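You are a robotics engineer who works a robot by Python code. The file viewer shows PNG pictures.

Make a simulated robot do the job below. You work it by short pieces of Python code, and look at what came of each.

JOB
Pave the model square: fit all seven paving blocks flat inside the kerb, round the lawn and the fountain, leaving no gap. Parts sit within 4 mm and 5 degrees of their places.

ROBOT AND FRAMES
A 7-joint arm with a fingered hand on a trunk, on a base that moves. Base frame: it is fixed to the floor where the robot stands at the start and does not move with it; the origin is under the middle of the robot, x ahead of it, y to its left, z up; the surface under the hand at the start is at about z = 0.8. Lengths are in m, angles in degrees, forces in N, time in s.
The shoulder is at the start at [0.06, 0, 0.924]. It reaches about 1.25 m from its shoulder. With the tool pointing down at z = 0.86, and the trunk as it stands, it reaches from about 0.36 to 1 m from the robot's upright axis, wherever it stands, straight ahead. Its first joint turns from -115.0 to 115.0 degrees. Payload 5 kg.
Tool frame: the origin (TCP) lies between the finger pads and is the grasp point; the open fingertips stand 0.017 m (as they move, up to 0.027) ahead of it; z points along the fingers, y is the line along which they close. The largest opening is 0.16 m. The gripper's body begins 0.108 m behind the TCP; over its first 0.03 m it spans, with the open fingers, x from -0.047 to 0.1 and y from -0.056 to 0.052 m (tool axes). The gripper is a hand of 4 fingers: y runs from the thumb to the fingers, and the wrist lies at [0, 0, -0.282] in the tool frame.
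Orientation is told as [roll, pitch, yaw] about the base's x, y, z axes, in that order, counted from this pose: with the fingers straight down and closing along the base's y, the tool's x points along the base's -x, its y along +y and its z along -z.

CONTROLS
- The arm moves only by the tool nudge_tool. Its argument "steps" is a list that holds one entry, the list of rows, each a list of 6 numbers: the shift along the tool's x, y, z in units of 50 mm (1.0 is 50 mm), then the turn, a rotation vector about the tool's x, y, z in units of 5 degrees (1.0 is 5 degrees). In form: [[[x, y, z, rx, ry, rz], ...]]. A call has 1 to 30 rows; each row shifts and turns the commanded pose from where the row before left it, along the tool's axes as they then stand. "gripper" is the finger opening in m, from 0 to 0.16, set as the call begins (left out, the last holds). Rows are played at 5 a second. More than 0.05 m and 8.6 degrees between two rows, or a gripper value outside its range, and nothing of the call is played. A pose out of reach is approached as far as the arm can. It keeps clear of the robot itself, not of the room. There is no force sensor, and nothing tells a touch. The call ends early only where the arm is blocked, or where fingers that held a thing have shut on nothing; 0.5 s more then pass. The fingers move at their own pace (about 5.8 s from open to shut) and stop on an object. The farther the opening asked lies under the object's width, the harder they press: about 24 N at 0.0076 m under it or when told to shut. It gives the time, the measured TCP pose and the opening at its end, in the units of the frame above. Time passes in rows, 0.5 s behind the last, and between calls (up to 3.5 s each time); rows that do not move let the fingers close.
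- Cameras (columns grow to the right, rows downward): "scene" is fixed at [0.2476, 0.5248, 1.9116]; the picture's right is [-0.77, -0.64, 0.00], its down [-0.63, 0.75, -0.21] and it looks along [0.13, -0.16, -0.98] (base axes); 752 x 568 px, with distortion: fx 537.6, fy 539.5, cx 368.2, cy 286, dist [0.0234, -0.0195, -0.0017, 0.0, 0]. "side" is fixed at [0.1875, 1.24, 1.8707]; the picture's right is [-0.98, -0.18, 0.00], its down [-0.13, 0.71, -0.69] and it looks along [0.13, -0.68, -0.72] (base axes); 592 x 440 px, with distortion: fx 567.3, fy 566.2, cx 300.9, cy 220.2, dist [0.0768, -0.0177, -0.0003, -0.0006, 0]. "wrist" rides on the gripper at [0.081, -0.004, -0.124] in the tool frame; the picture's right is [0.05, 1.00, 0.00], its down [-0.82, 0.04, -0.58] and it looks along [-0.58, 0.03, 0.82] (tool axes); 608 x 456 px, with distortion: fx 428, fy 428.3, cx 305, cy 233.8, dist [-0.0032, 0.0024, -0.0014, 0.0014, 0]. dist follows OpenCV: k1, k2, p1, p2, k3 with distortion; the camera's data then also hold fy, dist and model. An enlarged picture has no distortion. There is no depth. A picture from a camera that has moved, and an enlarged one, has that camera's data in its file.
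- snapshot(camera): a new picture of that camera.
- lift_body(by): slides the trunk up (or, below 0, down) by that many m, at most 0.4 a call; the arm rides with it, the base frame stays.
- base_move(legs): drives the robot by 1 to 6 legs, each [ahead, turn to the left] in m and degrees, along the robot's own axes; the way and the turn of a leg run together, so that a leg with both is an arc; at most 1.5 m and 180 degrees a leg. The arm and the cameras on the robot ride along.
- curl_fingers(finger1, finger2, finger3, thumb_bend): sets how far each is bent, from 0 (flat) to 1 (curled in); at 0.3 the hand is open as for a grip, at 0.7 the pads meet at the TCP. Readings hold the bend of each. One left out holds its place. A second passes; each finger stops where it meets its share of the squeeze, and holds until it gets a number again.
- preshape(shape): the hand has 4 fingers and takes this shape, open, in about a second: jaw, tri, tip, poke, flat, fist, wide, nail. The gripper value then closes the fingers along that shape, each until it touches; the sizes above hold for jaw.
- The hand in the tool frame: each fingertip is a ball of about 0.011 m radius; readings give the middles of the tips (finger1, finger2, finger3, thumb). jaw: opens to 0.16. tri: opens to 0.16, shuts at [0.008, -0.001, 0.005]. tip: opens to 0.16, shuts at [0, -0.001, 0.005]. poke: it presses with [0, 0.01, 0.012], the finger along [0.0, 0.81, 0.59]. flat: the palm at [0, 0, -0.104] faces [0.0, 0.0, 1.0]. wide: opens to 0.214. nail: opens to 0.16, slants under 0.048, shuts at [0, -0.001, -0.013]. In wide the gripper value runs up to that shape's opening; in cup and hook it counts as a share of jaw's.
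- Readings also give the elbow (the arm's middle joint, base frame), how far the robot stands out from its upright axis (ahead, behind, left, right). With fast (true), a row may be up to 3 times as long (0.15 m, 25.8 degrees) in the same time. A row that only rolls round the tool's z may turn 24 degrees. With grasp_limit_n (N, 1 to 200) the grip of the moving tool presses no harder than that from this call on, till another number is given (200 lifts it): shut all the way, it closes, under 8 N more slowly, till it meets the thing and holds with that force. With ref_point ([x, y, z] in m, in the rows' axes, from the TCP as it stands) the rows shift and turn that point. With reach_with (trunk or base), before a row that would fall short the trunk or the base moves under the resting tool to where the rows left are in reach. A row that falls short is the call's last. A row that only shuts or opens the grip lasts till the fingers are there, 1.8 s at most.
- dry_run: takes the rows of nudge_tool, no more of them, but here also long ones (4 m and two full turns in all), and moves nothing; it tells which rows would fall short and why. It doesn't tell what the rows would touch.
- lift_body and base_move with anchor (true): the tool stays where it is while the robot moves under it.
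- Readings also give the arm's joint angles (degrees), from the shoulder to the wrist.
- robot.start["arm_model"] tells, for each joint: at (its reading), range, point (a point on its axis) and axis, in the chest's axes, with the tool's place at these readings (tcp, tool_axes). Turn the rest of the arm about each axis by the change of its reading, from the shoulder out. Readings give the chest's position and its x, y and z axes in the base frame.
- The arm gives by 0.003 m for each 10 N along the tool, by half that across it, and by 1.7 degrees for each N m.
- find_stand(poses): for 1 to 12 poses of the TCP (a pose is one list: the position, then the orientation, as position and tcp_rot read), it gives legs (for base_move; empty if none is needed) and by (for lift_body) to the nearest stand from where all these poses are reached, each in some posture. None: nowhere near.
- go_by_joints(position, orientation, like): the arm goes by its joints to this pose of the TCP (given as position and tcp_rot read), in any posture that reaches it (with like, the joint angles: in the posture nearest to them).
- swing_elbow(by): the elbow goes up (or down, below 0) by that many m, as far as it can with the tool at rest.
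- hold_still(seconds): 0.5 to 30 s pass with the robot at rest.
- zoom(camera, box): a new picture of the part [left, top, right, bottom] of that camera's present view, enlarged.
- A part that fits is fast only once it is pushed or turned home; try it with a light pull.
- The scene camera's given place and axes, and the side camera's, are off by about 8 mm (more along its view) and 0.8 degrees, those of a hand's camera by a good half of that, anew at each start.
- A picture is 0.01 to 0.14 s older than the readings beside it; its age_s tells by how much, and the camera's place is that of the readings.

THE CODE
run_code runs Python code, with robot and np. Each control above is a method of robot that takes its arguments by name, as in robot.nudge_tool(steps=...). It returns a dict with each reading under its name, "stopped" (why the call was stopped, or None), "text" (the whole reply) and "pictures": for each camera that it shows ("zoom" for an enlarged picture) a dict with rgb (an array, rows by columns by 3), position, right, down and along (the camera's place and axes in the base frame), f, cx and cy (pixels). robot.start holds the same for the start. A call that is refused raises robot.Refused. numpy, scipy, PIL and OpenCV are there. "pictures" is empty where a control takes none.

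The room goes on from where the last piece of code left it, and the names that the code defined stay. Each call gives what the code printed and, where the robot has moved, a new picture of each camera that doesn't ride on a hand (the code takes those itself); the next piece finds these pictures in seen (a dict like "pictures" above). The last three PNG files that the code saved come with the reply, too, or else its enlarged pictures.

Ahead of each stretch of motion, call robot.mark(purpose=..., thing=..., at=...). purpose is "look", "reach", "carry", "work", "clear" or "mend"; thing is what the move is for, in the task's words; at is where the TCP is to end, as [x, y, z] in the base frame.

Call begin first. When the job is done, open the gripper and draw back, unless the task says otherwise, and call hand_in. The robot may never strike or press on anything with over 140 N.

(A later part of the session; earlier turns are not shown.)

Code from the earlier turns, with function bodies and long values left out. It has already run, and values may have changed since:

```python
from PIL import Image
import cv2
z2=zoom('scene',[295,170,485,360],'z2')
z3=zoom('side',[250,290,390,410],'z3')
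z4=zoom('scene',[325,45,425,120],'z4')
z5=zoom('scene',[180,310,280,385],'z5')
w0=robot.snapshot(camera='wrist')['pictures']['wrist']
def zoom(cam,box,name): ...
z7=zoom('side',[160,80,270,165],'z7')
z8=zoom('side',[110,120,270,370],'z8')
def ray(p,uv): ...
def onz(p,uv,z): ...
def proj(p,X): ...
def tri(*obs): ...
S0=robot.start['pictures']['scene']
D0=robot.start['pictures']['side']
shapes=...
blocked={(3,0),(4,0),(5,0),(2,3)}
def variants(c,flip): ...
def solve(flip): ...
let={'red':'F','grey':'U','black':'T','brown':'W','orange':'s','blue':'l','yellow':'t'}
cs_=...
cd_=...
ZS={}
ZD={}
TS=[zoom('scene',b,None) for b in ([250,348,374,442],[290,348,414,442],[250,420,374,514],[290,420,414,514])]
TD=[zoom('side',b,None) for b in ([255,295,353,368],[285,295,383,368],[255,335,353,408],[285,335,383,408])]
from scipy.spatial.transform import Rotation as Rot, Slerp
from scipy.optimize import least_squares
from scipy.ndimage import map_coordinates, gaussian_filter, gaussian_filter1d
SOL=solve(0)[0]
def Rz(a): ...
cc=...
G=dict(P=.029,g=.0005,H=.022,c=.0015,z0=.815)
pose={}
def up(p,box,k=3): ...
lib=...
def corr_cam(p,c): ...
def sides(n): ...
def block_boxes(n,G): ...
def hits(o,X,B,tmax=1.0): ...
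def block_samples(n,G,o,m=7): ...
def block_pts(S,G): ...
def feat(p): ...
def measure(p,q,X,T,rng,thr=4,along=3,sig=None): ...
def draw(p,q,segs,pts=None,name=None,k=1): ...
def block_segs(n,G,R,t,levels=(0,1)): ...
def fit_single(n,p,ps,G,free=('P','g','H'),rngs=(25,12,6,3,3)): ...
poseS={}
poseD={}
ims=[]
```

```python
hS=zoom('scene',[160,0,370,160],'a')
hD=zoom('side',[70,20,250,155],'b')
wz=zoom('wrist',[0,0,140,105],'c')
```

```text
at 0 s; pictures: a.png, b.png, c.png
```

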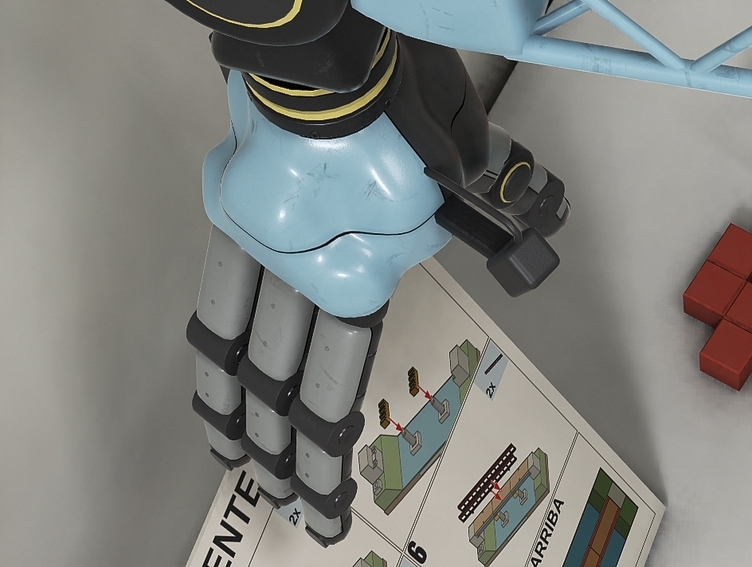

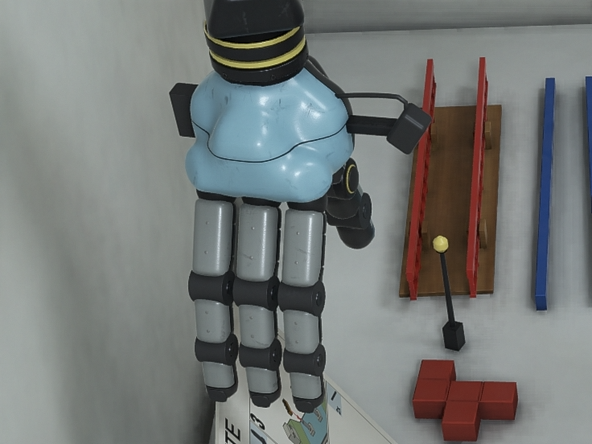

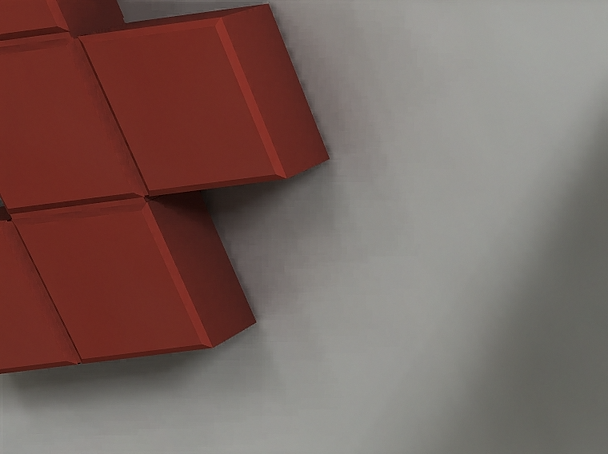

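```python
lib=r'''
GK=['P','g','Hs','a','b','e','hb','hk','gl','hl','gf','hf']
def E(**k):
    v=np.zeros(len(GK))
    for a,b in k.items(): v[GK.index(a)]=b
    return v
def gvec(G): return np.array([G[k] for k in GK])
def model_faces(n):
    """vertical faces: (p0xy(2,K), p1xy, normal, zlow, zhigh, count)"""
    F=[]
    if n!='tray':
        for mid,nv in sides(n):
            t=np.array([-nv[1],nv[0],0])
            pp=[np.array([E(P=(mid+s*t)[i],g=-nv[i]) for i in(0,1)]) for s in(-.5,.5)]
            F.append((pp[0],pp[1],nv,E(),E(Hs=1),8))
        return F
    def rect(x0,x1,y0,y1,z0,z1,cnt,sg=1,use=(0,1,2,3)):
        L=[((x0,y0),(x1,y0),(0,-1)),((x1,y0),(x1,y1),(1,0)),((x1,y1),(x0,y1),(0,1)),((x0,y1),(x0,y0),(-1,0))]
        for i in use:
            a,b,nv=L[i];F.append((np.array(a),np.array(b),sg*np.array([*nv,0.]),z0,z1,cnt if np.isscalar(cnt) else cnt[i]))
    rect(E(a=-1),E(a=1),E(a=-1),E(a=1),E(hb=1),E(hb=1,hk=1),36,-1)
    rect(E(b=-1),E(b=1),E(b=-1),E(b=1),E(hb=1),E(hb=1,hk=1),36)
    rect(E(e=-1),E(e=1),E(e=-1),E(e=1),E(),E(hb=1),30)
    rect(E(P=-3),E(P=-2,gl=-1),E(P=-3),E(gl=-1),E(hb=1),E(hb=1,hl=1),(0,20,8,0),use=(1,2))
    rect(E(gf=1),E(P=1,gf=-1),E(gf=1),E(P=1,gf=-1),E(hb=1),E(hb=1,hf=1),8)
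    return F
MF={n:model_faces(n) for n in list(shapes)+['tray']}
def boxes(n,G):
    if n!='tray': return block_boxes(n,dict(P=G['P'],g=G['g'],H=G['Hs'],c=0))
    P,a,b,e,hb,hk=[G[k] for k in('P','a','b','e','hb','hk')];z=hb+hk
    B=[[[-e,-e,0],[e,e,hb-.0006]],[[-b,-b,0],[b,-a,z]],[[-b,a,0],[b,b,z]],[[-b,-b,0],[-a,b,z]],[[a,-b,0],[b,b,z]],
       [[-3*P,-3*P,0],[-2*P-G['gl'],-G['gl'],hb+G['hl']]],[[G['gf'],G['gf'],0],[P-G['gf'],P-G['gf'],hb+G['hf']]],
       [[.5*P-.005,.5*P-.005,0],[.5*P+.005,.5*P+.005,hb+.026]]]
    for r in(3,4,5): B.append([[-2.5*P-.007,(2.5-r)*P-.007,0],[-2.5*P+.007,(2.5-r)*P+.007,hb+.021]])
    return np.array(B)
def samples(n,G,o):
    A=[];N=[];top=[];gv=gvec(G)
    for p0,p1,nv,z0,z1,cnt in MF[n]:
        front=(o[:2]-p0@gv)@nv[:2]>0
        m=.004/np.linalg.norm((p1-p0)@gv)
        for s in np.linspace(m,1-m,cnt):
            A.append(np.vstack([p0+(p1-p0)*s,z0 if front else z1]));N.append(nv);top.append(not front)
    A=np.array(A);N=np.array(N);top=np.array(top)
    Xo=A@gv+N*.0012+np.outer(np.where(top,.0005,0),[0,0,1])
    ok=~np.where(top&(n=='tray'),hits(o,Xo,boxes(n,G),1),hits(o,Xo,boxes(n,G),1 if n=='tray' else 5))
    return A[ok],N[ok],top[ok]
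def segs(n,G,R,t):
    gv=gvec(G);out=[]
    for p0,p1,nv,z0,z1,cnt in MF[n]:
        for z in(z0,z1): out.append([R@(np.vstack([p0*s+p1*(1-s),z])@gv)+t for s in((.02,.98) if n!='tray' else (0,1))])
    return out
def observe(p,q,n,G,R,t,rng_mm,others=(),mask=None,minpx=1.5):
    """edge observations of model n at pose R,t"""
    A,N,top=samples(n,G,R.T@(q['position']-t));X=(A@gvec(G))@R.T+t;Nw=N@R.T
    ok=((X-q['position'])@q['along'])>.03
    for m,Rm,tm in others:
        for d in(-.001,.001):
            ok&=~hits(Rm.T@(q['position']-tm),(X+Nw*d*.5+[0,0,.0007+d*.5]-tm)@Rm,boxes(m,G),.995)
    u=proj(q,X);h,w=p['rgb'].shape[:2]
    ok&=(u[:,0]>4)&(u[:,0]<w-5)&(u[:,1]>4)&(u[:,1]<h-5)
    if mask is not None: ok&=mask(q,X)
    if ok.sum()<3: return None
    A,N,X,top=A[ok],N[ok],X[ok],top[ok]
    sc=q['f']/np.median((X-q['position'])@q['along'])/1000
    e,nn,ok=measure(p,q,X,np.c_[-N[:,1],N[:,0],0*N[:,0]]@R.T,max(minpx,rng_mm*sc),thr=3,along=min(3,max(1,sc)))
    if ok.sum()<3: return None
    return dict(p=p,n=n,A=A[ok],e=e[ok],nn=nn[ok],sc=sc,top=top[ok],N=N[ok])
'''
open('lib2.py','w').write(lib);exec(lib)
G=dict(P=.0295,g=.0006,Hs=.0198,a=.089,b=.1025,e=.109,hb=.007,hk=.009,gl=.0006,hl=.009,gf=.0006,hf=.011)
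def fit2(n,pics,ps,G,z0,free=(),rngs=(4,2,1,.7,.7),cc=np.zeros(6)):
    G=dict(G);ps=np.array(ps,float);qs=[corr_cam(p,cc) for p in pics]
    for it,rng in enumerate(rngs):
        O=[(q,observe(p,q,n,G,Rz(ps[2]),np.r_[ps[:2],z0],rng)) for p,q in zip(pics,qs)];O=[x for x in O if x[1]]
        fr=free if it>0 else ()
        def res(x):
            g=dict(G);g.update({k:v/1000 for k,v in zip(fr,x[3:])});gv=gvec(g)
            return np.concatenate([((proj(q,(o['A']@gv)@Rz(x[2]).T+[x[0]/1000,x[1]/1000,z0])-o['e'])*o['nn']).sum(1) for q,o in O]+[.05*(x[3:]-np.array([G[k]*1000 for k in fr]))])
        r=least_squares(res,np.r_[ps[:2]*1000,ps[2],[G[k]*1000 for k in fr]],loss='soft_l1',f_scale=max(.3,rng/2))
        ps=np.r_[r.x[:2]/1000,r.x[2]];G.update({k:v/1000 for k,v in zip(fr,r.x[3:])})
    return ps,G,np.median(abs(r.fun)),O
def pg(G): return {k:round(float(v)*1000,2) for k,v in G.items()}
tS,gS,m,O=fit2('tray',TS,[.269,.6155,-165.5],G,.815,free=('a','b','e','gl','gf'));print(tS,pg(gS),m)
draw(TS[1],TS[1],segs('tray',gS,Rz(tS[2]),np.r_[tS[:2],.815]),O[1][1]['e'],'a',2)
c=np.mean([onz(z3,b,.831) for b in [(94,65),(440,45),(492,366),(104,390)]],0)
g0={k:v*29.7/29.5 for k,v in gS.items()}
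tD,gD,m,O=fit2('tray',TD,[c[0],c[1],-165.5],g0,.815,free=('a','b','e','gl','gf','hb','hk','hl','hf'),rngs=(3,3,2,1,.7,.7));print(tD,pg(gD),m)
draw(TD[1],TD[1],segs('tray',gD,Rz(tD[2]),np.r_[tD[:2],.815]),O[1][1]['e'],'b',2)
draw(TD[2],TD[2],segs('tray',gD,Rz(tD[2]),np.r_[tD[:2],.815]),O[2][1]['e'],'c',2);
```

```text
[   0.2682    0.6162 -165.3717] {'P': 29.5, 'g': 0.6, 'Hs': 19.8, 'a': 90.06, 'b': 102.57, 'e': 110.24, 'hb': 7.0, 'hk': 9.0, 'gl': 0.62, 'hl': 9.0, 'gf': 0.49, 'hf': 11.0} 0.6128617253054335
[   0.2718    0.61   -165.5289] {'P': 29.7, 'g': 0.6, 'Hs': 19.93, 'a': 91.03, 'b': 103.53, 'e': 111.52, 'hb': 0.47, 'hk': 10.83, 'gl': 1.23, 'hl': 11.89, 'gf': 0.95, 'hf': 14.45} 0.3226576952983925
at 0 s; pictures: a.png, b.png, c.png
```

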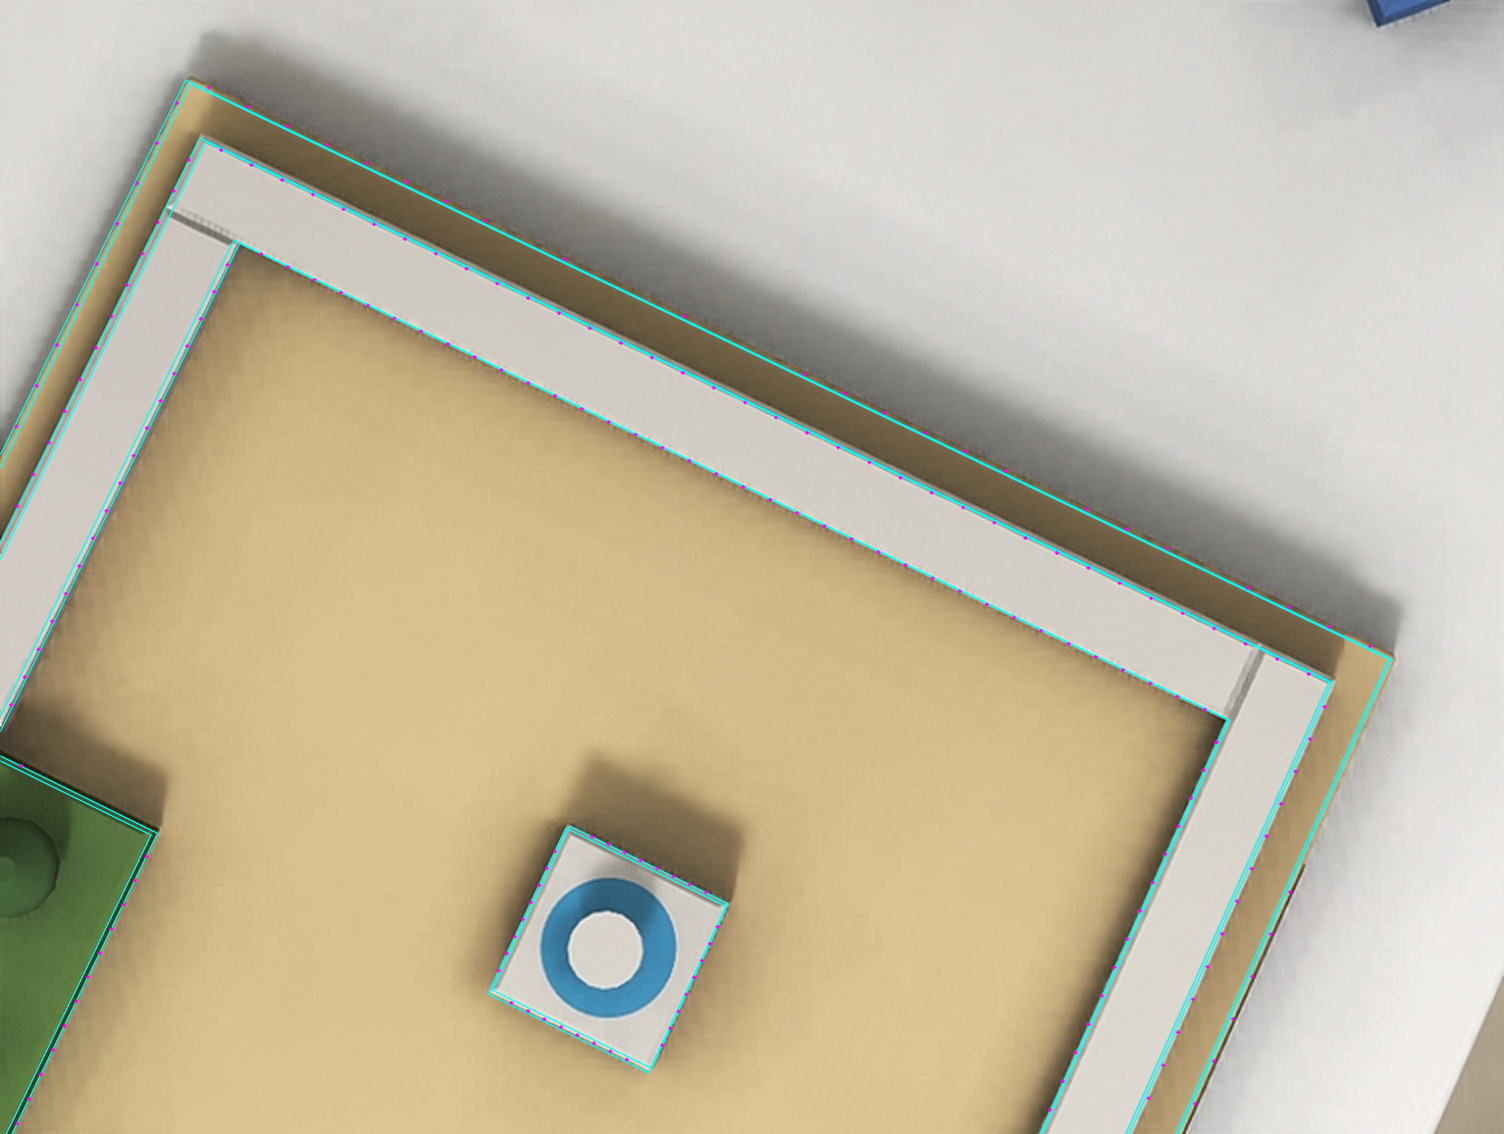

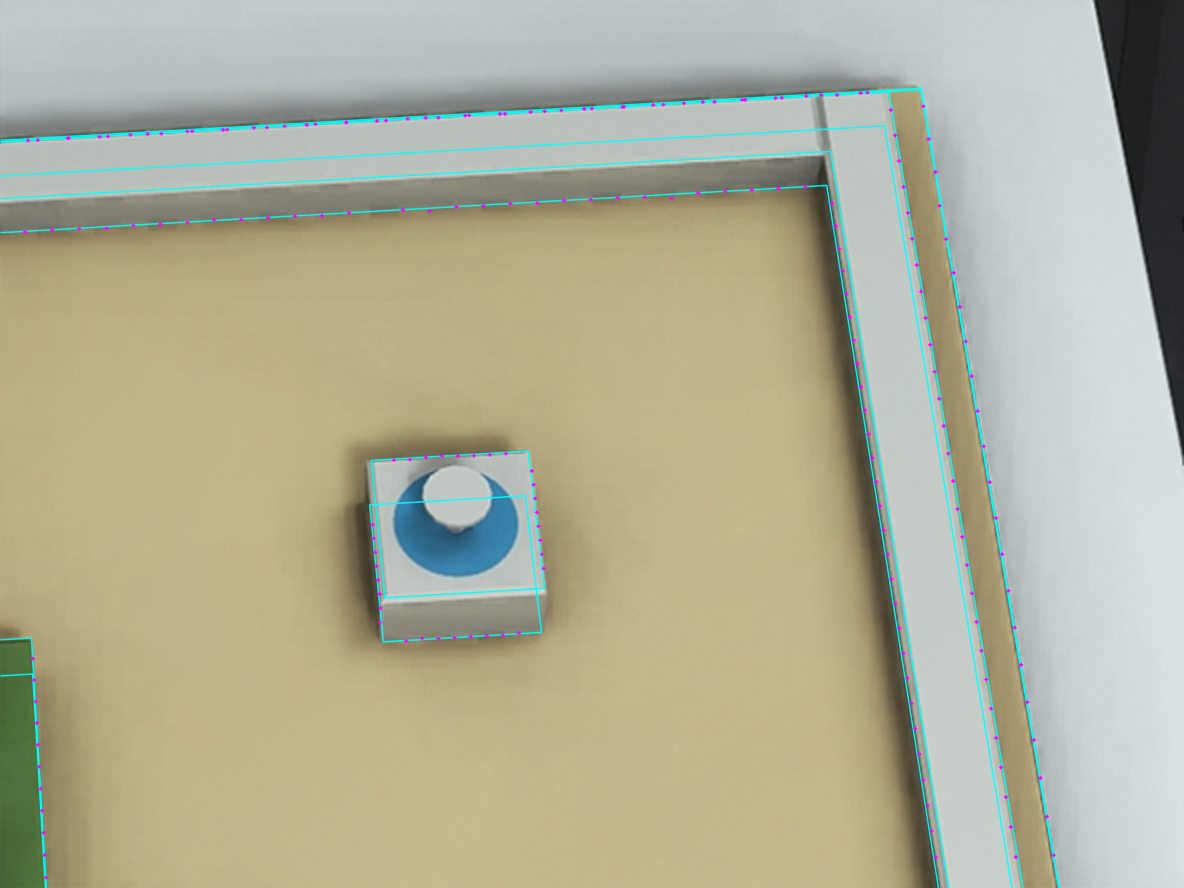

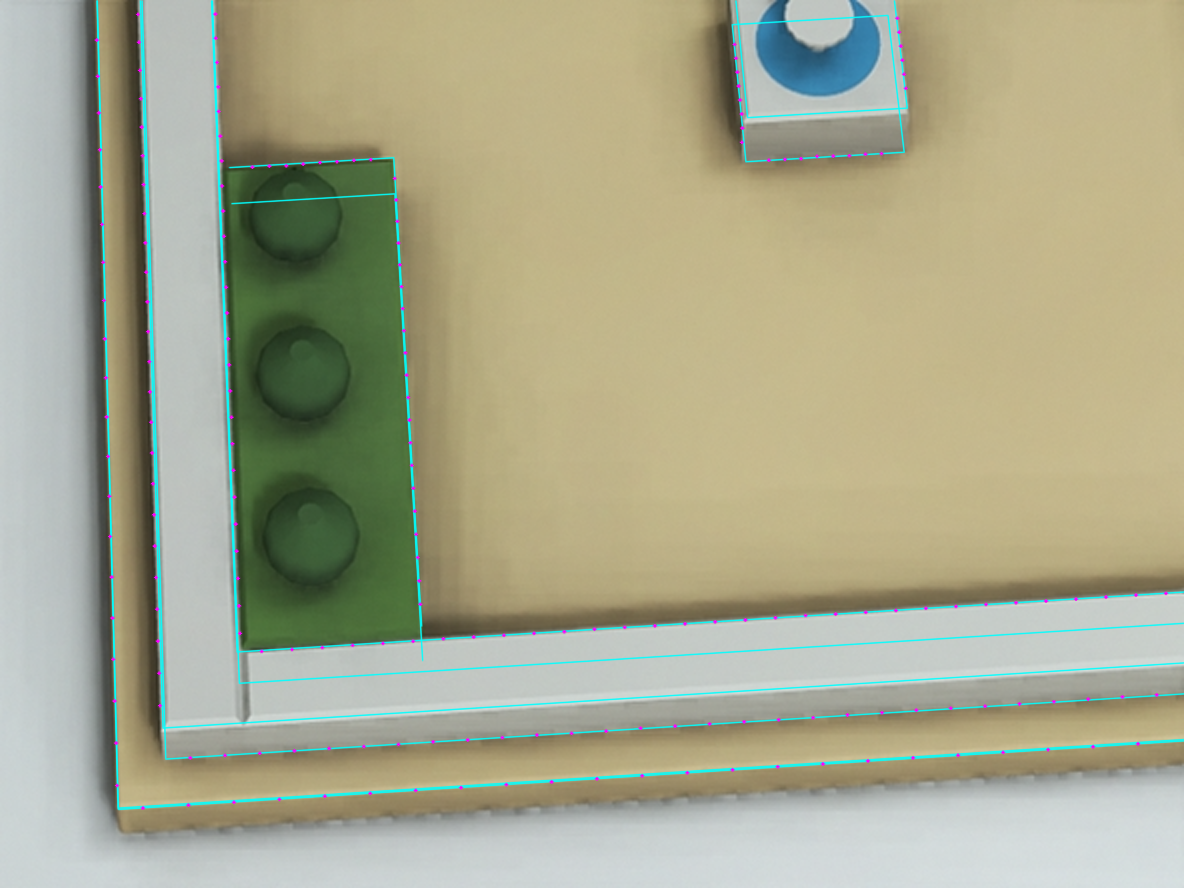

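```python
lib=r'''
CH=.002
def samples(n,G,o):
    A=[];N=[];top=[];gv=gvec(G)
    for p0,p1,nv,z0,z1,cnt in MF[n]:
        f=(o[:2]-p0@gv)@nv[:2];front=f>0
        m=.004/np.linalg.norm((p1-p0)@gv)
        plate=(n=='tray' and not z0.any())
        low=(not front) and (-f>o[2]-z1@gv) and not plate
        for s in np.linspace(m,1-m,cnt):
            a=np.vstack([p0+(p1-p0)*s,z0 if front else z1])
            if low: a[:,0]+=np.array([-nv[0],-nv[1],1])*CH/G['P']
            A.append(a);N.append(nv);top.append(not front)
    A=np.array(A);N=np.array(N);top=np.array(top)
    Xo=A@gv+N*.0012+np.outer(np.where(top,.0005,0),[0,0,1])
    B=boxes(n,G)
    ok=~hits(o,Xo,B,1 if n=='tray' else 5)
    if n=='tray':
        pl=top&(abs(A[:,2]@gv-G['hb'])<1e-6)
        ok&=~(pl&hits(o,A@gv-N*.002+[0,0,.0001],B,1))
    return A[ok],N[ok],top[ok]
def world(key,St):
    n=key.split('@')[0];ps=St['pose'][key]
    return n,Rz(ps[2]),np.array([ps[0],ps[1],St['z0']+(St['G']['hb'] if '@' in key else 0)])
def camq(V,p,St):
    q=corr_cam(p,St['cam'][V['cam']])
    if V.get('id') in St['view']: q=corr_cam(q,St['view'][V['id']])
    return q
def collect(V,St,rng):
    V['obs']=[]
    for p in V['pics']:
        q=camq(V,p,St)
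        for key in V['keys']:
            n,R,t=world(key,St)
            oth=[world(k,St) for k in V['keys'] if k!=key and ('@' in k or k=='tray') and ('@' in key or key=='tray')]+V.get('occ',[])
            o=observe(p,q,n,St['G'],R,t,rng,oth,V.get('mask'))
            if o: o['key']=key;V['obs'].append(o)
import copy
CAMSIG={'scene':np.array([.005,.005,.008,.009,.009,.009]),'side':np.array([.005,.005,.008,.009,.009,.009]),'wrist':np.array([.003,.003,.004,.005,.005,.005])}
VSIG=np.array([.0005]*3+[.002]*3)
def bundle(Vs,St,gfree=GK,extra=None,keys=None,cams=('scene','side','wrist'),z0=True,verbose=True):
    keys=sorted({o['key'] for V in Vs for o in V['obs']}) if keys is None else keys
    ids=[V['id'] for V in Vs if V.get('id') in St['view']]
    def unpack(x):
        S=copy.deepcopy(St);i=0
        for c in cams: S['cam'][c]=S['cam'][c]+x[i:i+6]/1000;i+=6
        for c in ids: S['view'][c]=S['view'][c]+x[i:i+6]/1000;i+=6
        for k in keys: S['pose'][k]=S['pose'][k]+x[i:i+3]*[.001,.001,1];i+=3
        for k in gfree: S['G'][k]+=x[i]/1000;i+=1
        if z0: S['z0']+=x[i]/1000
        return S
    def parts(S):
        gv=gvec(S['G']);out=[]
        for V in Vs:
            qs={}
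            for o in V['obs']:
                if id(o['p']) not in qs: qs[id(o['p'])]=camq(V,o['p'],S)
                n,R,t=world(o['key'],S)
                out.append(((proj(qs[id(o['p'])],(o['A']@gv)@R.T+t)-o['e'])*o['nn']).sum(1)/o['sc'])
        return out
    sig=np.concatenate([np.full(len(o['e']),np.hypot(.07,.3/o['sc'])*V.get('w',1)) for V in Vs for o in V['obs']])
    def res(x):
        S=unpack(x);r=np.concatenate(parts(S))/sig
        r=np.sign(r)*np.sqrt(2*(np.sqrt(1+r*r)-1))*.4
        pr=[S['cam'][c]/CAMSIG[c] for c in cams]+[S['view'][c]/VSIG for c in ids]+[(gvec(S['G'])-gvec(G0))/gvec(GSIG)]
        if extra: pr.append(extra(S))
        return np.concatenate([r]+pr)
    nx=6*len(cams)+6*len(ids)+3*len(keys)+len(gfree)+int(z0)
    r=least_squares(res,np.zeros(nx),max_nfev=25)
    S=unpack(r.x);i=0;pp=parts(S)
    for V in Vs:
        for o in V['obs']: o['r']=pp[i];i+=1
    if verbose:
        print('median |r| mm',{V.get('id',V['cam']):round(float(np.median(abs(np.concatenate([o['r'] for o in V['obs']])))),3) for V in Vs if V['obs']})
        if z0: print('z0',round(S['z0'],4),'+-mm',np.sqrt(np.linalg.pinv(r.jac.T@r.jac)[-1,-1]).round(2))
    return S
def show(St):
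    print(pg(St['G']))
    for c,v in St['cam'].items(): print(c,(v[:3]*1000).round(2),np.degrees(v[3:]).round(3))
    for c,v in St['view'].items(): print(' view',c,(v[:3]*1000).round(2),np.degrees(v[3:]).round(3))
    for k,v in St['pose'].items(): print(k,v)
def drawV(V,St,i=0,name='a',k=1):
    p=V['pics'][i];sg=[]
    for key in V['keys']:
        n,R,t=world(key,St);sg+=segs(n,St['G'],R,t)
    pts=[o['e'] for o in V.get('obs',[]) if o['p'] is p]
    return draw(p,camq(V,p,St),sg,np.vstack(pts) if pts else None,name,k)
'''
open('lib3.py','w').write(lib);exec(lib)
G0=dict(P=.030,g=.0006,Hs=.020,a=.0915,b=.1045,e=.1125,hb=.008,hk=.010,gl=.0006,hl=.010,gf=.0006,hf=.013)
GSIG={k:.001 for k in GK};GSIG.update(a=.003,b=.003,e=.003)
poseS['yellow']=np.array([.4585,.4438,-162.7])
St=dict(G={k:v*29.5/30 for k,v in G0.items()},z0=.815,pose={**{n:poseS[n].copy() for n in shapes},'tray':tS.copy()},cam={c:np.zeros(6) for c in CAMSIG},view={})
VS=dict(cam='scene',pics=list(ZS.values())+TS,keys=list(St['pose']))
VD=dict(cam='side',pics=list(ZD.values())+TD,keys=list(St['pose']))
# bring the side camera onto the scene's frame first
def r0(c):
    q=corr_cam(D0,c)
    return np.r_[np.concatenate([(proj(q,np.r_[poseS[n][:2],.825])-proj(D0,np.r_[poseD[n][:2],.825]))[0] for n in shapes if n!='yellow'])/.2,c/CAMSIG['side']/2]
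St['cam']['side']=least_squares(r0,np.zeros(6)).x;print(r0(St['cam']['side']))
import time;t0=time.time()
for rng in(1.5,.8,.6):
    collect(VS,St,min(rng,1));collect(VD,St,rng);St=bundle([VS,VD],St)
show(St);print(time.time()-t0)
drawV(VD,St,9,'a',2);drawV(VS,St,6,'b',1)
VW0=dict(cam='wrist',id='w0',pics=[wz],keys=['red']);drawV(VW0,St,0,'c');
```

```text
[ 0.1203  0.3365 -0.0693 -0.3603 -0.2623 -0.1502 -0.2174 -0.4634 -0.165  -0.2804  0.5669  0.9245  0.1991 -0.3918  0.3657 -0.2972  0.031  -0.1045]
median |r| mm {'scene': 0.157, 'side': 0.089}
z0 0.8028 +-mm 9.85
median |r| mm {'scene': 0.089, 'side': 0.067}
z0 0.8025 +-mm 9.85
median |r| mm {'scene': 0.067, 'side': 0.072}
z0 0.8011 +-mm 9.86
{'P': 29.92, 'g': 0.5, 'Hs': 19.71, 'a': 90.44, 'b': 103.94, 'e': 111.85, 'hb': 8.96, 'hk': 9.41, 'gl': 0.68, 'hl': 10.59, 'gf': 0.69, 'hf': 13.26}
scene [1.9  0.5  0.57] [ 0.175 -0.383  0.   ]
side [-1.87  0.17 -1.56] [-0.409 -0.11  -0.119]
wrist [0. 0. 0.] [0. 0. 0.]
red [   0.7226   -0.027  -170.6946]
grey [   0.5741    0.6254 -166.2206]
black [  0.5037   0.1304 174.0505]
brown [   0.3399    0.2119 -166.0648]
orange [  0.3688   0.0769 174.0228]
blue [   0.32      0.3527 -119.7469]
yellow [   0.4667    0.4444 -162.7566]
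tray [   0.2742    0.6178 -165.3283]
7.040566682815552
at 0 s; pictures: a.png, b.png, c.png
```

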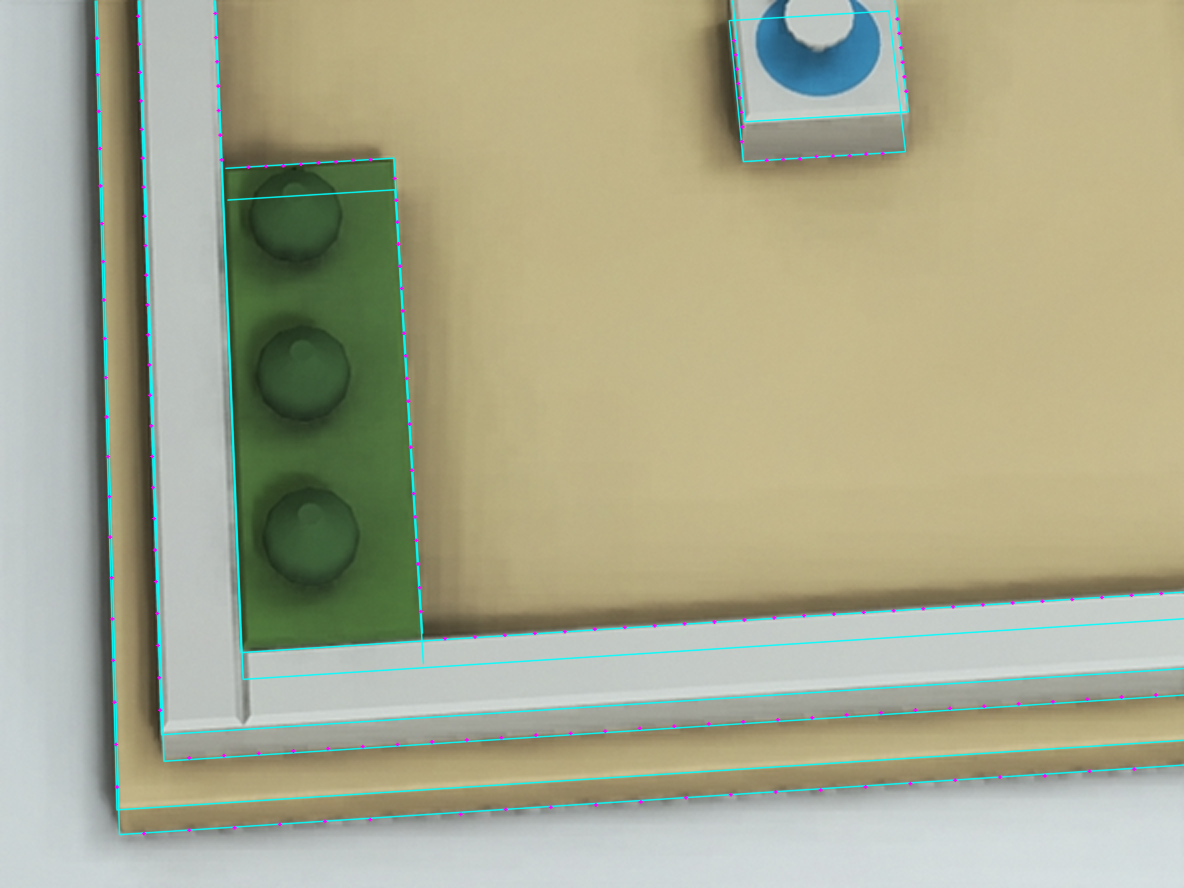

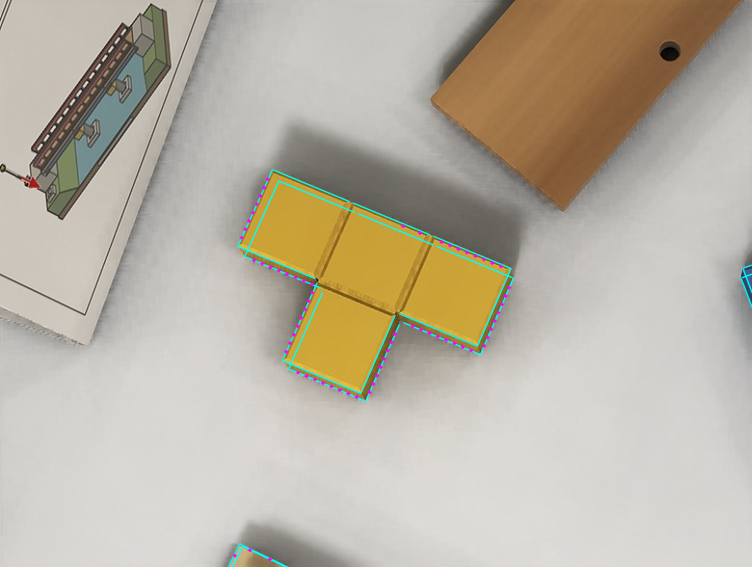

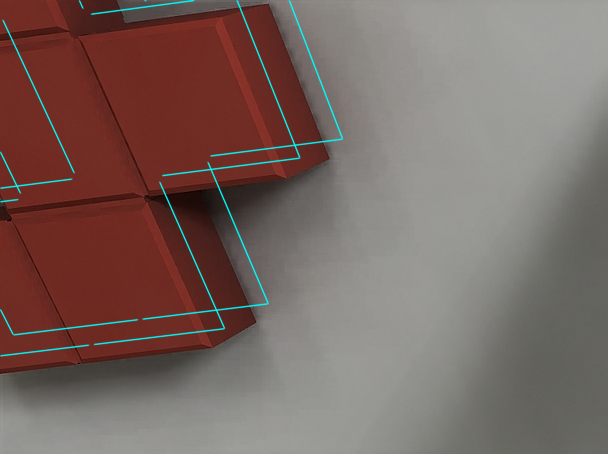

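```python
lib=r'''
RT0=np.diag([-1.,1,-1])
def Rtool(rpy): return Rot.from_euler('xyz',rpy,degrees=True).as_matrix()@RT0
def rpy_of(R): return Rot.from_matrix(R@RT0.T).as_euler('xyz',degrees=True)
def smooth(x): x=np.clip(x,0,1);return x*x*(3-2*x)
def blend(pts,rad):
    pts=[np.array(p,float) for p in pts];out=[pts[0]]
    for i in range(1,len(pts)-1):
        a,b,c=pts[i-1:i+2];la=np.linalg.norm(a-b);lc=np.linalg.norm(c-b)
        p=b+(a-b)*min(rad/la,.6 if i==1 else .5);q=b+(c-b)*min(rad/lc,.6 if i==len(pts)-2 else .5)
        out+=[(1-s)**2*p+2*s*(1-s)*b+s*s*q for s in np.linspace(0,1,30)]
    out=np.array(out+[pts[-1]]);d=np.r_[0,np.cumsum(np.linalg.norm(np.diff(out,axis=0),axis=1))]+np.arange(len(out))*1e-12
    s=np.linspace(0,d[-1],600)
    return np.c_[[np.interp(s,d,out[:,k]) for k in range(3)]].T,s
def plan(p0,e0,pts,e1,v=.04,acc=.012,w=8.2,rad=.09,turn=(0,0),vend=None):
    """poses along a blended path; e = roll,pitch,yaw (yaw unwrapped); turn = way at both ends without turning"""
    X,s=blend([p0]+list(pts),rad);L=s[-1]
    x=np.clip((s-turn[0])/max(L-turn[0]-turn[1],1e-9),0,1)
    f=np.cumsum(np.minimum(1,np.minimum(x,1-x)/.15)+1e-9);f=(f-f[0])/(f[-1]-f[0])
    Ee=np.array(e0)+np.outer(f,np.array(e1)-np.array(e0))
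    c=np.maximum(np.diff(s)/v,np.linalg.norm(np.diff(Ee,axis=0),axis=1)/w);C=np.r_[0,np.cumsum(c)]
    a=acc/v;Cm=(C[1:]+C[:-1])/2
    sp=np.minimum(1,np.sqrt(2*a*np.minimum(Cm,C[-1]-Cm)))
    T=np.r_[0,np.cumsum(c/sp)];n=max(1,int(np.ceil(T[-1])));tt=np.linspace(0,T[-1],n+1)[1:]
    return [(np.array([np.interp(t,T,X[:,k]) for k in range(3)]),np.array([np.interp(t,T,Ee[:,k]) for k in range(3)])) for t in tt]
def rows_of(p,e,poses):
    R=Rtool(e);rows=[]
    for q,f in poses:
        R2=Rtool(f);rows.append([float(x) for x in np.r_[R.T@(q-p)/.05,np.degrees(Rot.from_matrix(R.T@R2).as_rotvec())/5]]);p,R=q,R2
    return rows
def report(r):
    global last
    last=r
    d=np.array(r['position'])-cmd['p'];de=(np.array(r['tcp_rot'])-cmd['e']+180)%360-180
    print('t',r['time'],'stopped',r['stopped'],'pos',r['position'],'rot',r['tcp_rot'],'| minus cmd mm',(d*1000).round(1),de.round(2),'width',r['width'])
    print('  tips',r['fingertips'],'bend',r['bend'],'joints',r['joint angles'],'chest',r['chest position'])
    LOG.append((cmd['p'].copy(),cmd['e'].copy(),{k:v for k,v in r.items() if k!='pictures'}))
def play(poses,**kw):
    rows=rows_of(cmd['p'],cmd['e'],poses);assert len(rows)<=30,len(rows)
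    r=robot.nudge_tool(steps=[rows],**kw)
    cmd['p'],cmd['e']=poses[-1][0].copy(),poses[-1][1].copy()
    print('rows',len(rows),end=' ');report(r)
    if r['stopped']: print(r['text']);raise RuntimeError('stopped')
    return r
def target_local(n):
    """pose of block n in the tray frame: x,y in cells and yaw"""
    cs,(f,k)=SOL[n];L=np.array([(c,-r,0) for r,c in shapes[n]],float)@Rz(90*k).T
    W=np.array([(c-2.5,2.5-r,0) for r,c in cs]);t=W.mean(0)-L.mean(0)
    assert {tuple(np.round(x,1)) for x in L+t}=={tuple(x) for x in W}
    return t,90*k
'''
open('lib4.py','w').write(lib);exec(lib)
LOG=[];cmd=dict(p=np.array([.6937,.2476,1.0966]),e=np.zeros(3));last=robot.start
# grip: (row,col) of the point between thumb and fingers, tool yaw minus block yaw, width in cells, shape
GR={'brown':((1.5,1.25),180,2,'tri'),'black':((.5,1),90,1,'tri'),'orange':((1.25,.5),-90,2,'tri'),
    'red':((1.5,.97),180,2,'jaw'),'grey':((0,1),0,1,'jaw'),'blue':((1,0),90,1,'jaw'),'yellow':((.17,1),90,3,'jaw')}
def wrapy(y,lo=-185): return (y-lo)%360+lo
for n,((r,c),dy,wd,sh) in GR.items():
    _,R,t=world(n,St);gl=np.array([c,-r,0])*.03
    pk=R@gl+t+[0,0,.03];yk=wrapy(St['pose'][n][2]+dy)
    tl,k=target_local(n);_,Rt,tt=world('tray',St)
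    pl=Rt@(Rz(k)@gl+tl*.03)+tt+[0,0,.04];yl=wrapy(St['pose']['tray'][2]+k+dy)
    print(n,pk,round(yk,1),pl,round(yl,1))
qS=corr_cam(S0,St['cam']['scene']);qD=corr_cam(D0,St['cam']['side'])
cS=lambda p:corr_cam(p,St['cam']['scene']);cD=lambda p:corr_cam(p,St['cam']['side'])
print('poster',tri((qS,(167,268)),(qD,(136,230))),onz(qS,(281,320),.802),onz(cS(hS),(665,509),.802),tri((cD(z8),(203,25)),(w0,(176,338))))
print('lamp',onz(cS(z4),(436,96),.801),tri((cD(z7),(244,78)),(qS,(386,12))))
print('bridge base',onz(qS,(429,161),.801),onz(qS,(498,192),.801),'abutment',tri((qS,(456,157)),(qD,(295,131))))
n='brown';_,R,t=world(n,St);e1=np.array([0,0,St['pose'][n][2]+180])
hov=R@np.array([1.25,-1.5,0])*.03+t-Rtool(e1)@[.015,0,0]+[0,0,.085]
ps=plan(cmd['p'],cmd['e'],[cmd['p']+[-.15,0,.01],hov+[0,0,.09],hov],e1)
print(len(ps),hov);print(robot.dry_run(steps=[rows_of(cmd['p'],cmd['e'],ps+[(hov-[0,0,.057],e1)])])['text'])
```

```text
brown [0.2927 0.2465 0.8311] 13.9 [0.2455 0.5792 0.8411] -165.3
black [0.4754 0.1484 0.8311] -95.9 [0.2521 0.643  0.8411] -75.3
orange [0.3577 0.1157 0.8311] 84.0 [0.2029 0.6534 0.8411] 104.7
red [0.6866 0.0127 0.8311] 9.3 [0.3245 0.5999 0.8411] -165.3
grey [0.5449 0.6183 0.8311] -166.2 [0.3367 0.5566 0.8411] -165.3
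blue [0.294  0.3676 0.8311] -29.7 [0.2497 0.5338 0.8411] -165.3
yellow [0.4366 0.4404 0.8311] -72.8 [0.3014 0.6714 0.8411] 14.7
poster (array([0.6376, 0.5749, 1.0611]), [0.0002, 0.0002]) [0.4976 0.5178 0.802 ] [0.65   0.1307 0.802 ] (array([0.8263, 0.1772, 0.996 ]), [0.0326, 0.0326])
lamp [ 0.7245 -0.0885  0.801 ] (array([ 0.7465, -0.1288,  0.8861]), [0.0056, 0.0056])
bridge base [0.4829 0.0432 0.801 ] [0.3218 0.0036 0.801 ] abutment (array([0.4228, 0.0643, 0.9414]), [0.0048, 0.0048])
16 [0.3073 0.2501 0.8861]
would fall short: row 12, 13, 14 (row 12: the arm would meet the robot's body; short by 0.027 m and 1.0 degrees; another posture of the arm reaches the last pose; with reach_with the robot looks for a place from which the rows are in reach)
fingertips at the last pose, as now bent (base frame): [[0.257, 0.331, 0.822], [0.286, 0.338, 0.822], [0.315, 0.345, 0.822], [0.329, 0.161, 0.824]]
at 0 s; pictures: scene, side
```

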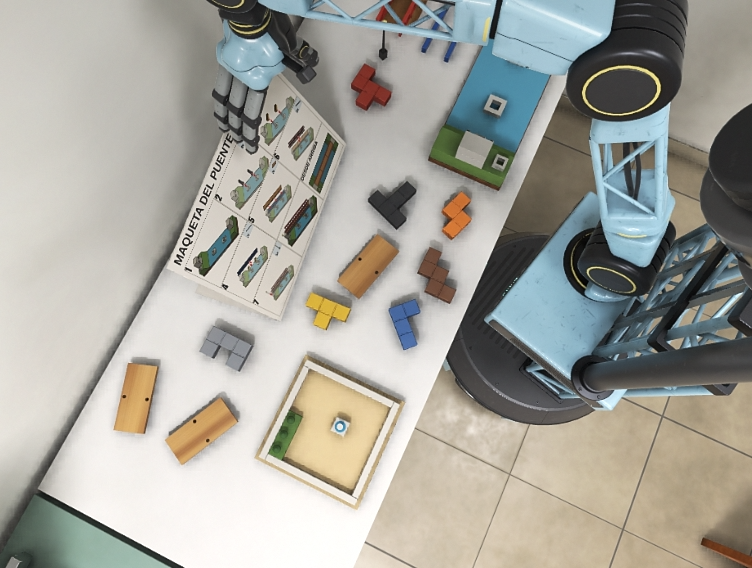

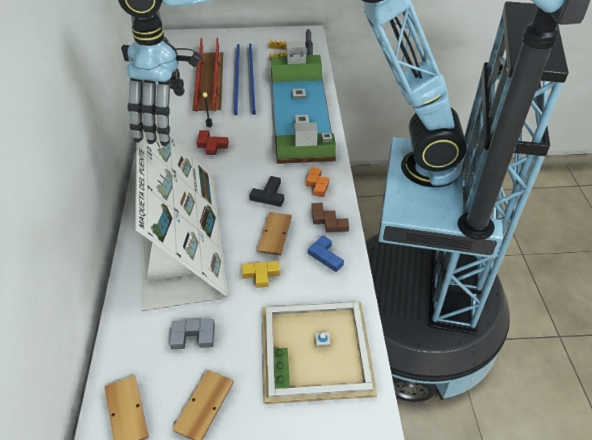

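```python
AM=robot.start['arm_model']
def fk(q,chest=(0,0,.9243)):
    R=np.eye(3);t=np.zeros(3);pts=[];ax=[]
    for a,p,d in zip(AM['axis'],AM['point'],np.array(q)-AM['at']):
        a=np.array(a)/np.linalg.norm(a);p=np.array(p);pts.append(R@p+t+chest);ax.append(R@a)
        Q=Rot.from_rotvec(a*np.radians(d)).as_matrix();t=t+R@(p-Q@p);R=R@Q
    return R@np.array(AM['tcp'])+t+chest,R@np.array(AM['tool_axes']).T,np.array(pts),np.array(ax)
def ik(q,p,e,chest=(0,0,.9243)):
    q=np.array(q,float)
    for _ in range(25):
        x,R,pts,ax=fk(q,chest);er=np.r_[p-x,Rot.from_matrix(Rtool(e)@R.T).as_rotvec()]
        J=np.r_[np.cross(ax,x-pts).T,ax.T];q+=np.degrees(np.linalg.pinv(J)@er)*.6
    return q
q=last['joint angles']
for p,e in ps+[(hov-[0,0,.057],e1)]:
    q=ik(q,p,e);print(p,q.round(0),fk(q)[2][3])
def dry(poses): print(robot.dry_run(steps=[rows_of(cmd['p'],cmd['e'],[(np.array(p,float),np.array(e,float)) for p,e in poses])])['text'].split('\n')[0])
ps=plan(cmd['p'],cmd['e'],[cmd['p']+[-.1,0,0],hov+[.04,0,.04],hov],e1)
dry(ps+[(hov-[0,0,.057],e1)])
P_=[[.307,.25,.83,0,0,14],[.307,.25,.92,0,0,14],[.3577,.13,.83,0,0,84],[.3577,.13,.93,0,0,84],[.6866,.0127,.83,0,0,9],[.2455,.5792,.84,0,0,-165],[.2029,.6534,.85,0,0,105],[.545,.618,.83,0,0,-166]]
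print(robot.find_stand(poses=P_)['text'])
```

```text
[0.6868 0.2476 1.0971] [-10.  21.  17.  75.  -6.  85. -64.] [0.2689 0.0487 1.3772]
[0.6687 0.2476 1.0983] [-10.  18.  17.  78.  -5.  84. -64.] [0.2523 0.0458 1.3847]
[0.6396 0.2476 1.1002] [-10.  15.  17.  83.  -4.  83. -64.] [0.2256 0.0411 1.3954]
[0.6017 0.2476 1.1012] [-10.  11.  18.  88.  -3.  82. -64.] [0.1911 0.0355 1.4067]
[0.5633 0.2477 1.0974] [-10.   7.  18.  93.  -2.  80. -65.] [0.1564 0.0301 1.4151]
[0.5257 0.2479 1.0888] [-10.   3.  19.  99.  -1.  78. -65.] [0.1232 0.0251 1.4208]
[0.4896 0.2482 1.0754] [-10.  -1.  19. 104.   0.  76. -66.] [0.0923 0.0204 1.424 ]
[0.4552 0.2485 1.0578] [-11.  -4.  20. 110.   1.  74. -66.] [0.0645 0.0158 1.4252]
[0.4214 0.2489 1.0391] [-12.  -7.  21. 115.   3.  72. -67.] [0.0385 0.0109 1.4249]
[0.3877 0.2493 1.0205] [-13. -10.  21. 120.   4.  69. -67.] [0.0135 0.0054 1.4233]
[0.3551 0.2496 0.9998] [-14. -12.  22. 124.   5.  67. -67.] [-0.0086 -0.0004  1.4207]
[0.327  0.2499 0.9735] [-15. -14.  23. 129.   6.  64. -67.] [-0.023  -0.005   1.4185]
[0.3096 0.2501 0.9401] [-16. -14.  25. 133.   7.  60. -66.] [-0.0225 -0.0053  1.4186]
[0.3073 0.2501 0.9111] [-16. -12.  26. 136.   6.  55. -66.] [-0.0078 -0.0006  1.4208]
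[0.3073 0.2501 0.893 ] [-16. -10.  26. 137.   6.  52. -65.] [0.0041 0.0033 1.4223]
[0.3073 0.2501 0.8861] [-16. -10.  26. 138.   6.  51. -65.] [0.009  0.0049 1.4228]
[0.3073 0.2501 0.8291] [-16.  -4.  28. 142.   3.  42. -62.] [0.0571 0.0202 1.425 ]
every row is in reach
legs: []
by: 0.0
at 0 s; pictures: scene, side
```

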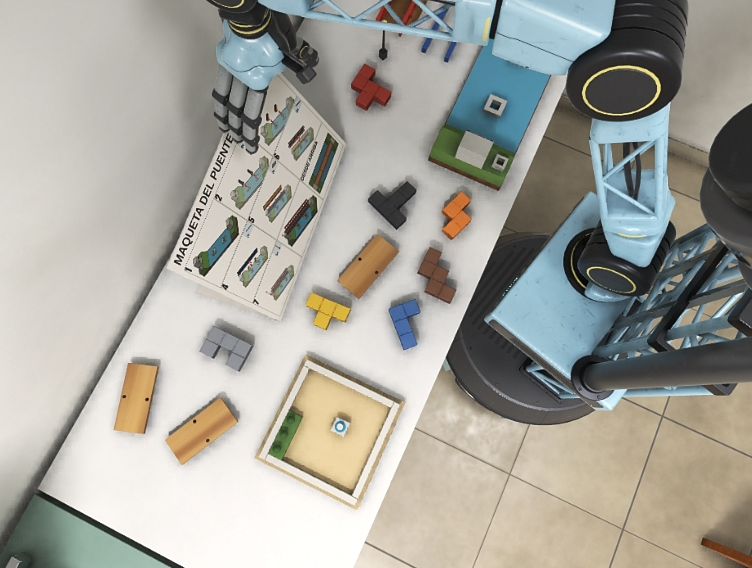

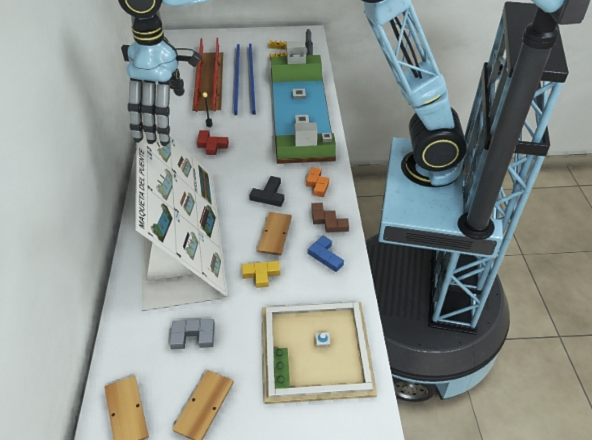

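```python
pre=[([.55,.25,1.06],[0,0,0]),([.4,.25,.95],[0,0,10]),([.307,.25,.88],[0,0,14]),([.307,.25,.83],[0,0,14]),([.307,.26,.89],[0,0,14]),([.28,.42,.9],[0,0,-80]),([.231,.575,.88],[0,0,-165]),([.231,.575,.84],[0,0,-165]),([.231,.575,.9],[0,0,-165])]
dry(pre)
pre+=[([.47,.14,.9],[0,0,-96]),([.474,.134,.83],[0,0,-96]),([.47,.14,.9],[0,0,-96]),([.256,.63,.89],[0,0,-75]),([.256,.63,.84],[0,0,-75]),([.256,.63,.9],[0,0,-75])]
dry(pre)
dry(pre+[([.36,.14,.89],[0,0,84]),([.359,.131,.83],[0,0,84]),([.36,.14,.89],[0,0,84]),([.2,.668,.89],[0,0,105]),([.2,.668,.85],[0,0,105])])
dry(pre+[([.36,.1,.89],[0,0,-96]),([.354,.086,.83],[0,0,-96]),([.36,.1,.89],[0,0,-96]),([.21,.624,.89],[0,0,-75]),([.21,.624,.85],[0,0,-75])])
bS=zoom('scene',[410,100,540,200],'a');bD=zoom('side',[260,100,358,173],'b');lS=zoom('scene',[335,0,455,90],'c')
```

```text
would fall short: row 7, 8, 9 (row 7: the arm would meet the robot's body; short by 0.005 m and 2.0 degrees; another posture of the arm reaches the last pose; with reach_with the robot looks for a place from which the rows are in reach)
would fall short: row 7, 8, 9, 13 (row 7: the arm would meet the robot's body; short by 0.005 m and 2.0 degrees; the last pose is in reach with the trunk moved by 0.05 m; with reach_with the robot looks for a place from which the rows are in reach)
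would fall short: row 7, 8, 9, 13, 16, 17, 18, 19, 20 (row 7: the arm would meet the robot's body; short by 0.005 m and 2.0 degrees; another posture of the arm reaches the last pose; with reach_with the robot looks for a place from which the rows are in reach)
would fall short: row 7, 8, 9, 13, 16, 17, 18, 19 (row 7: the arm would meet the robot's body; short by 0.005 m and 2.0 degrees; another posture of the arm reaches the last pose; with reach_with the robot looks for a place from which the rows are in reach)
at 0 s; pictures: scene, side, a.png, b.png, c.png
```

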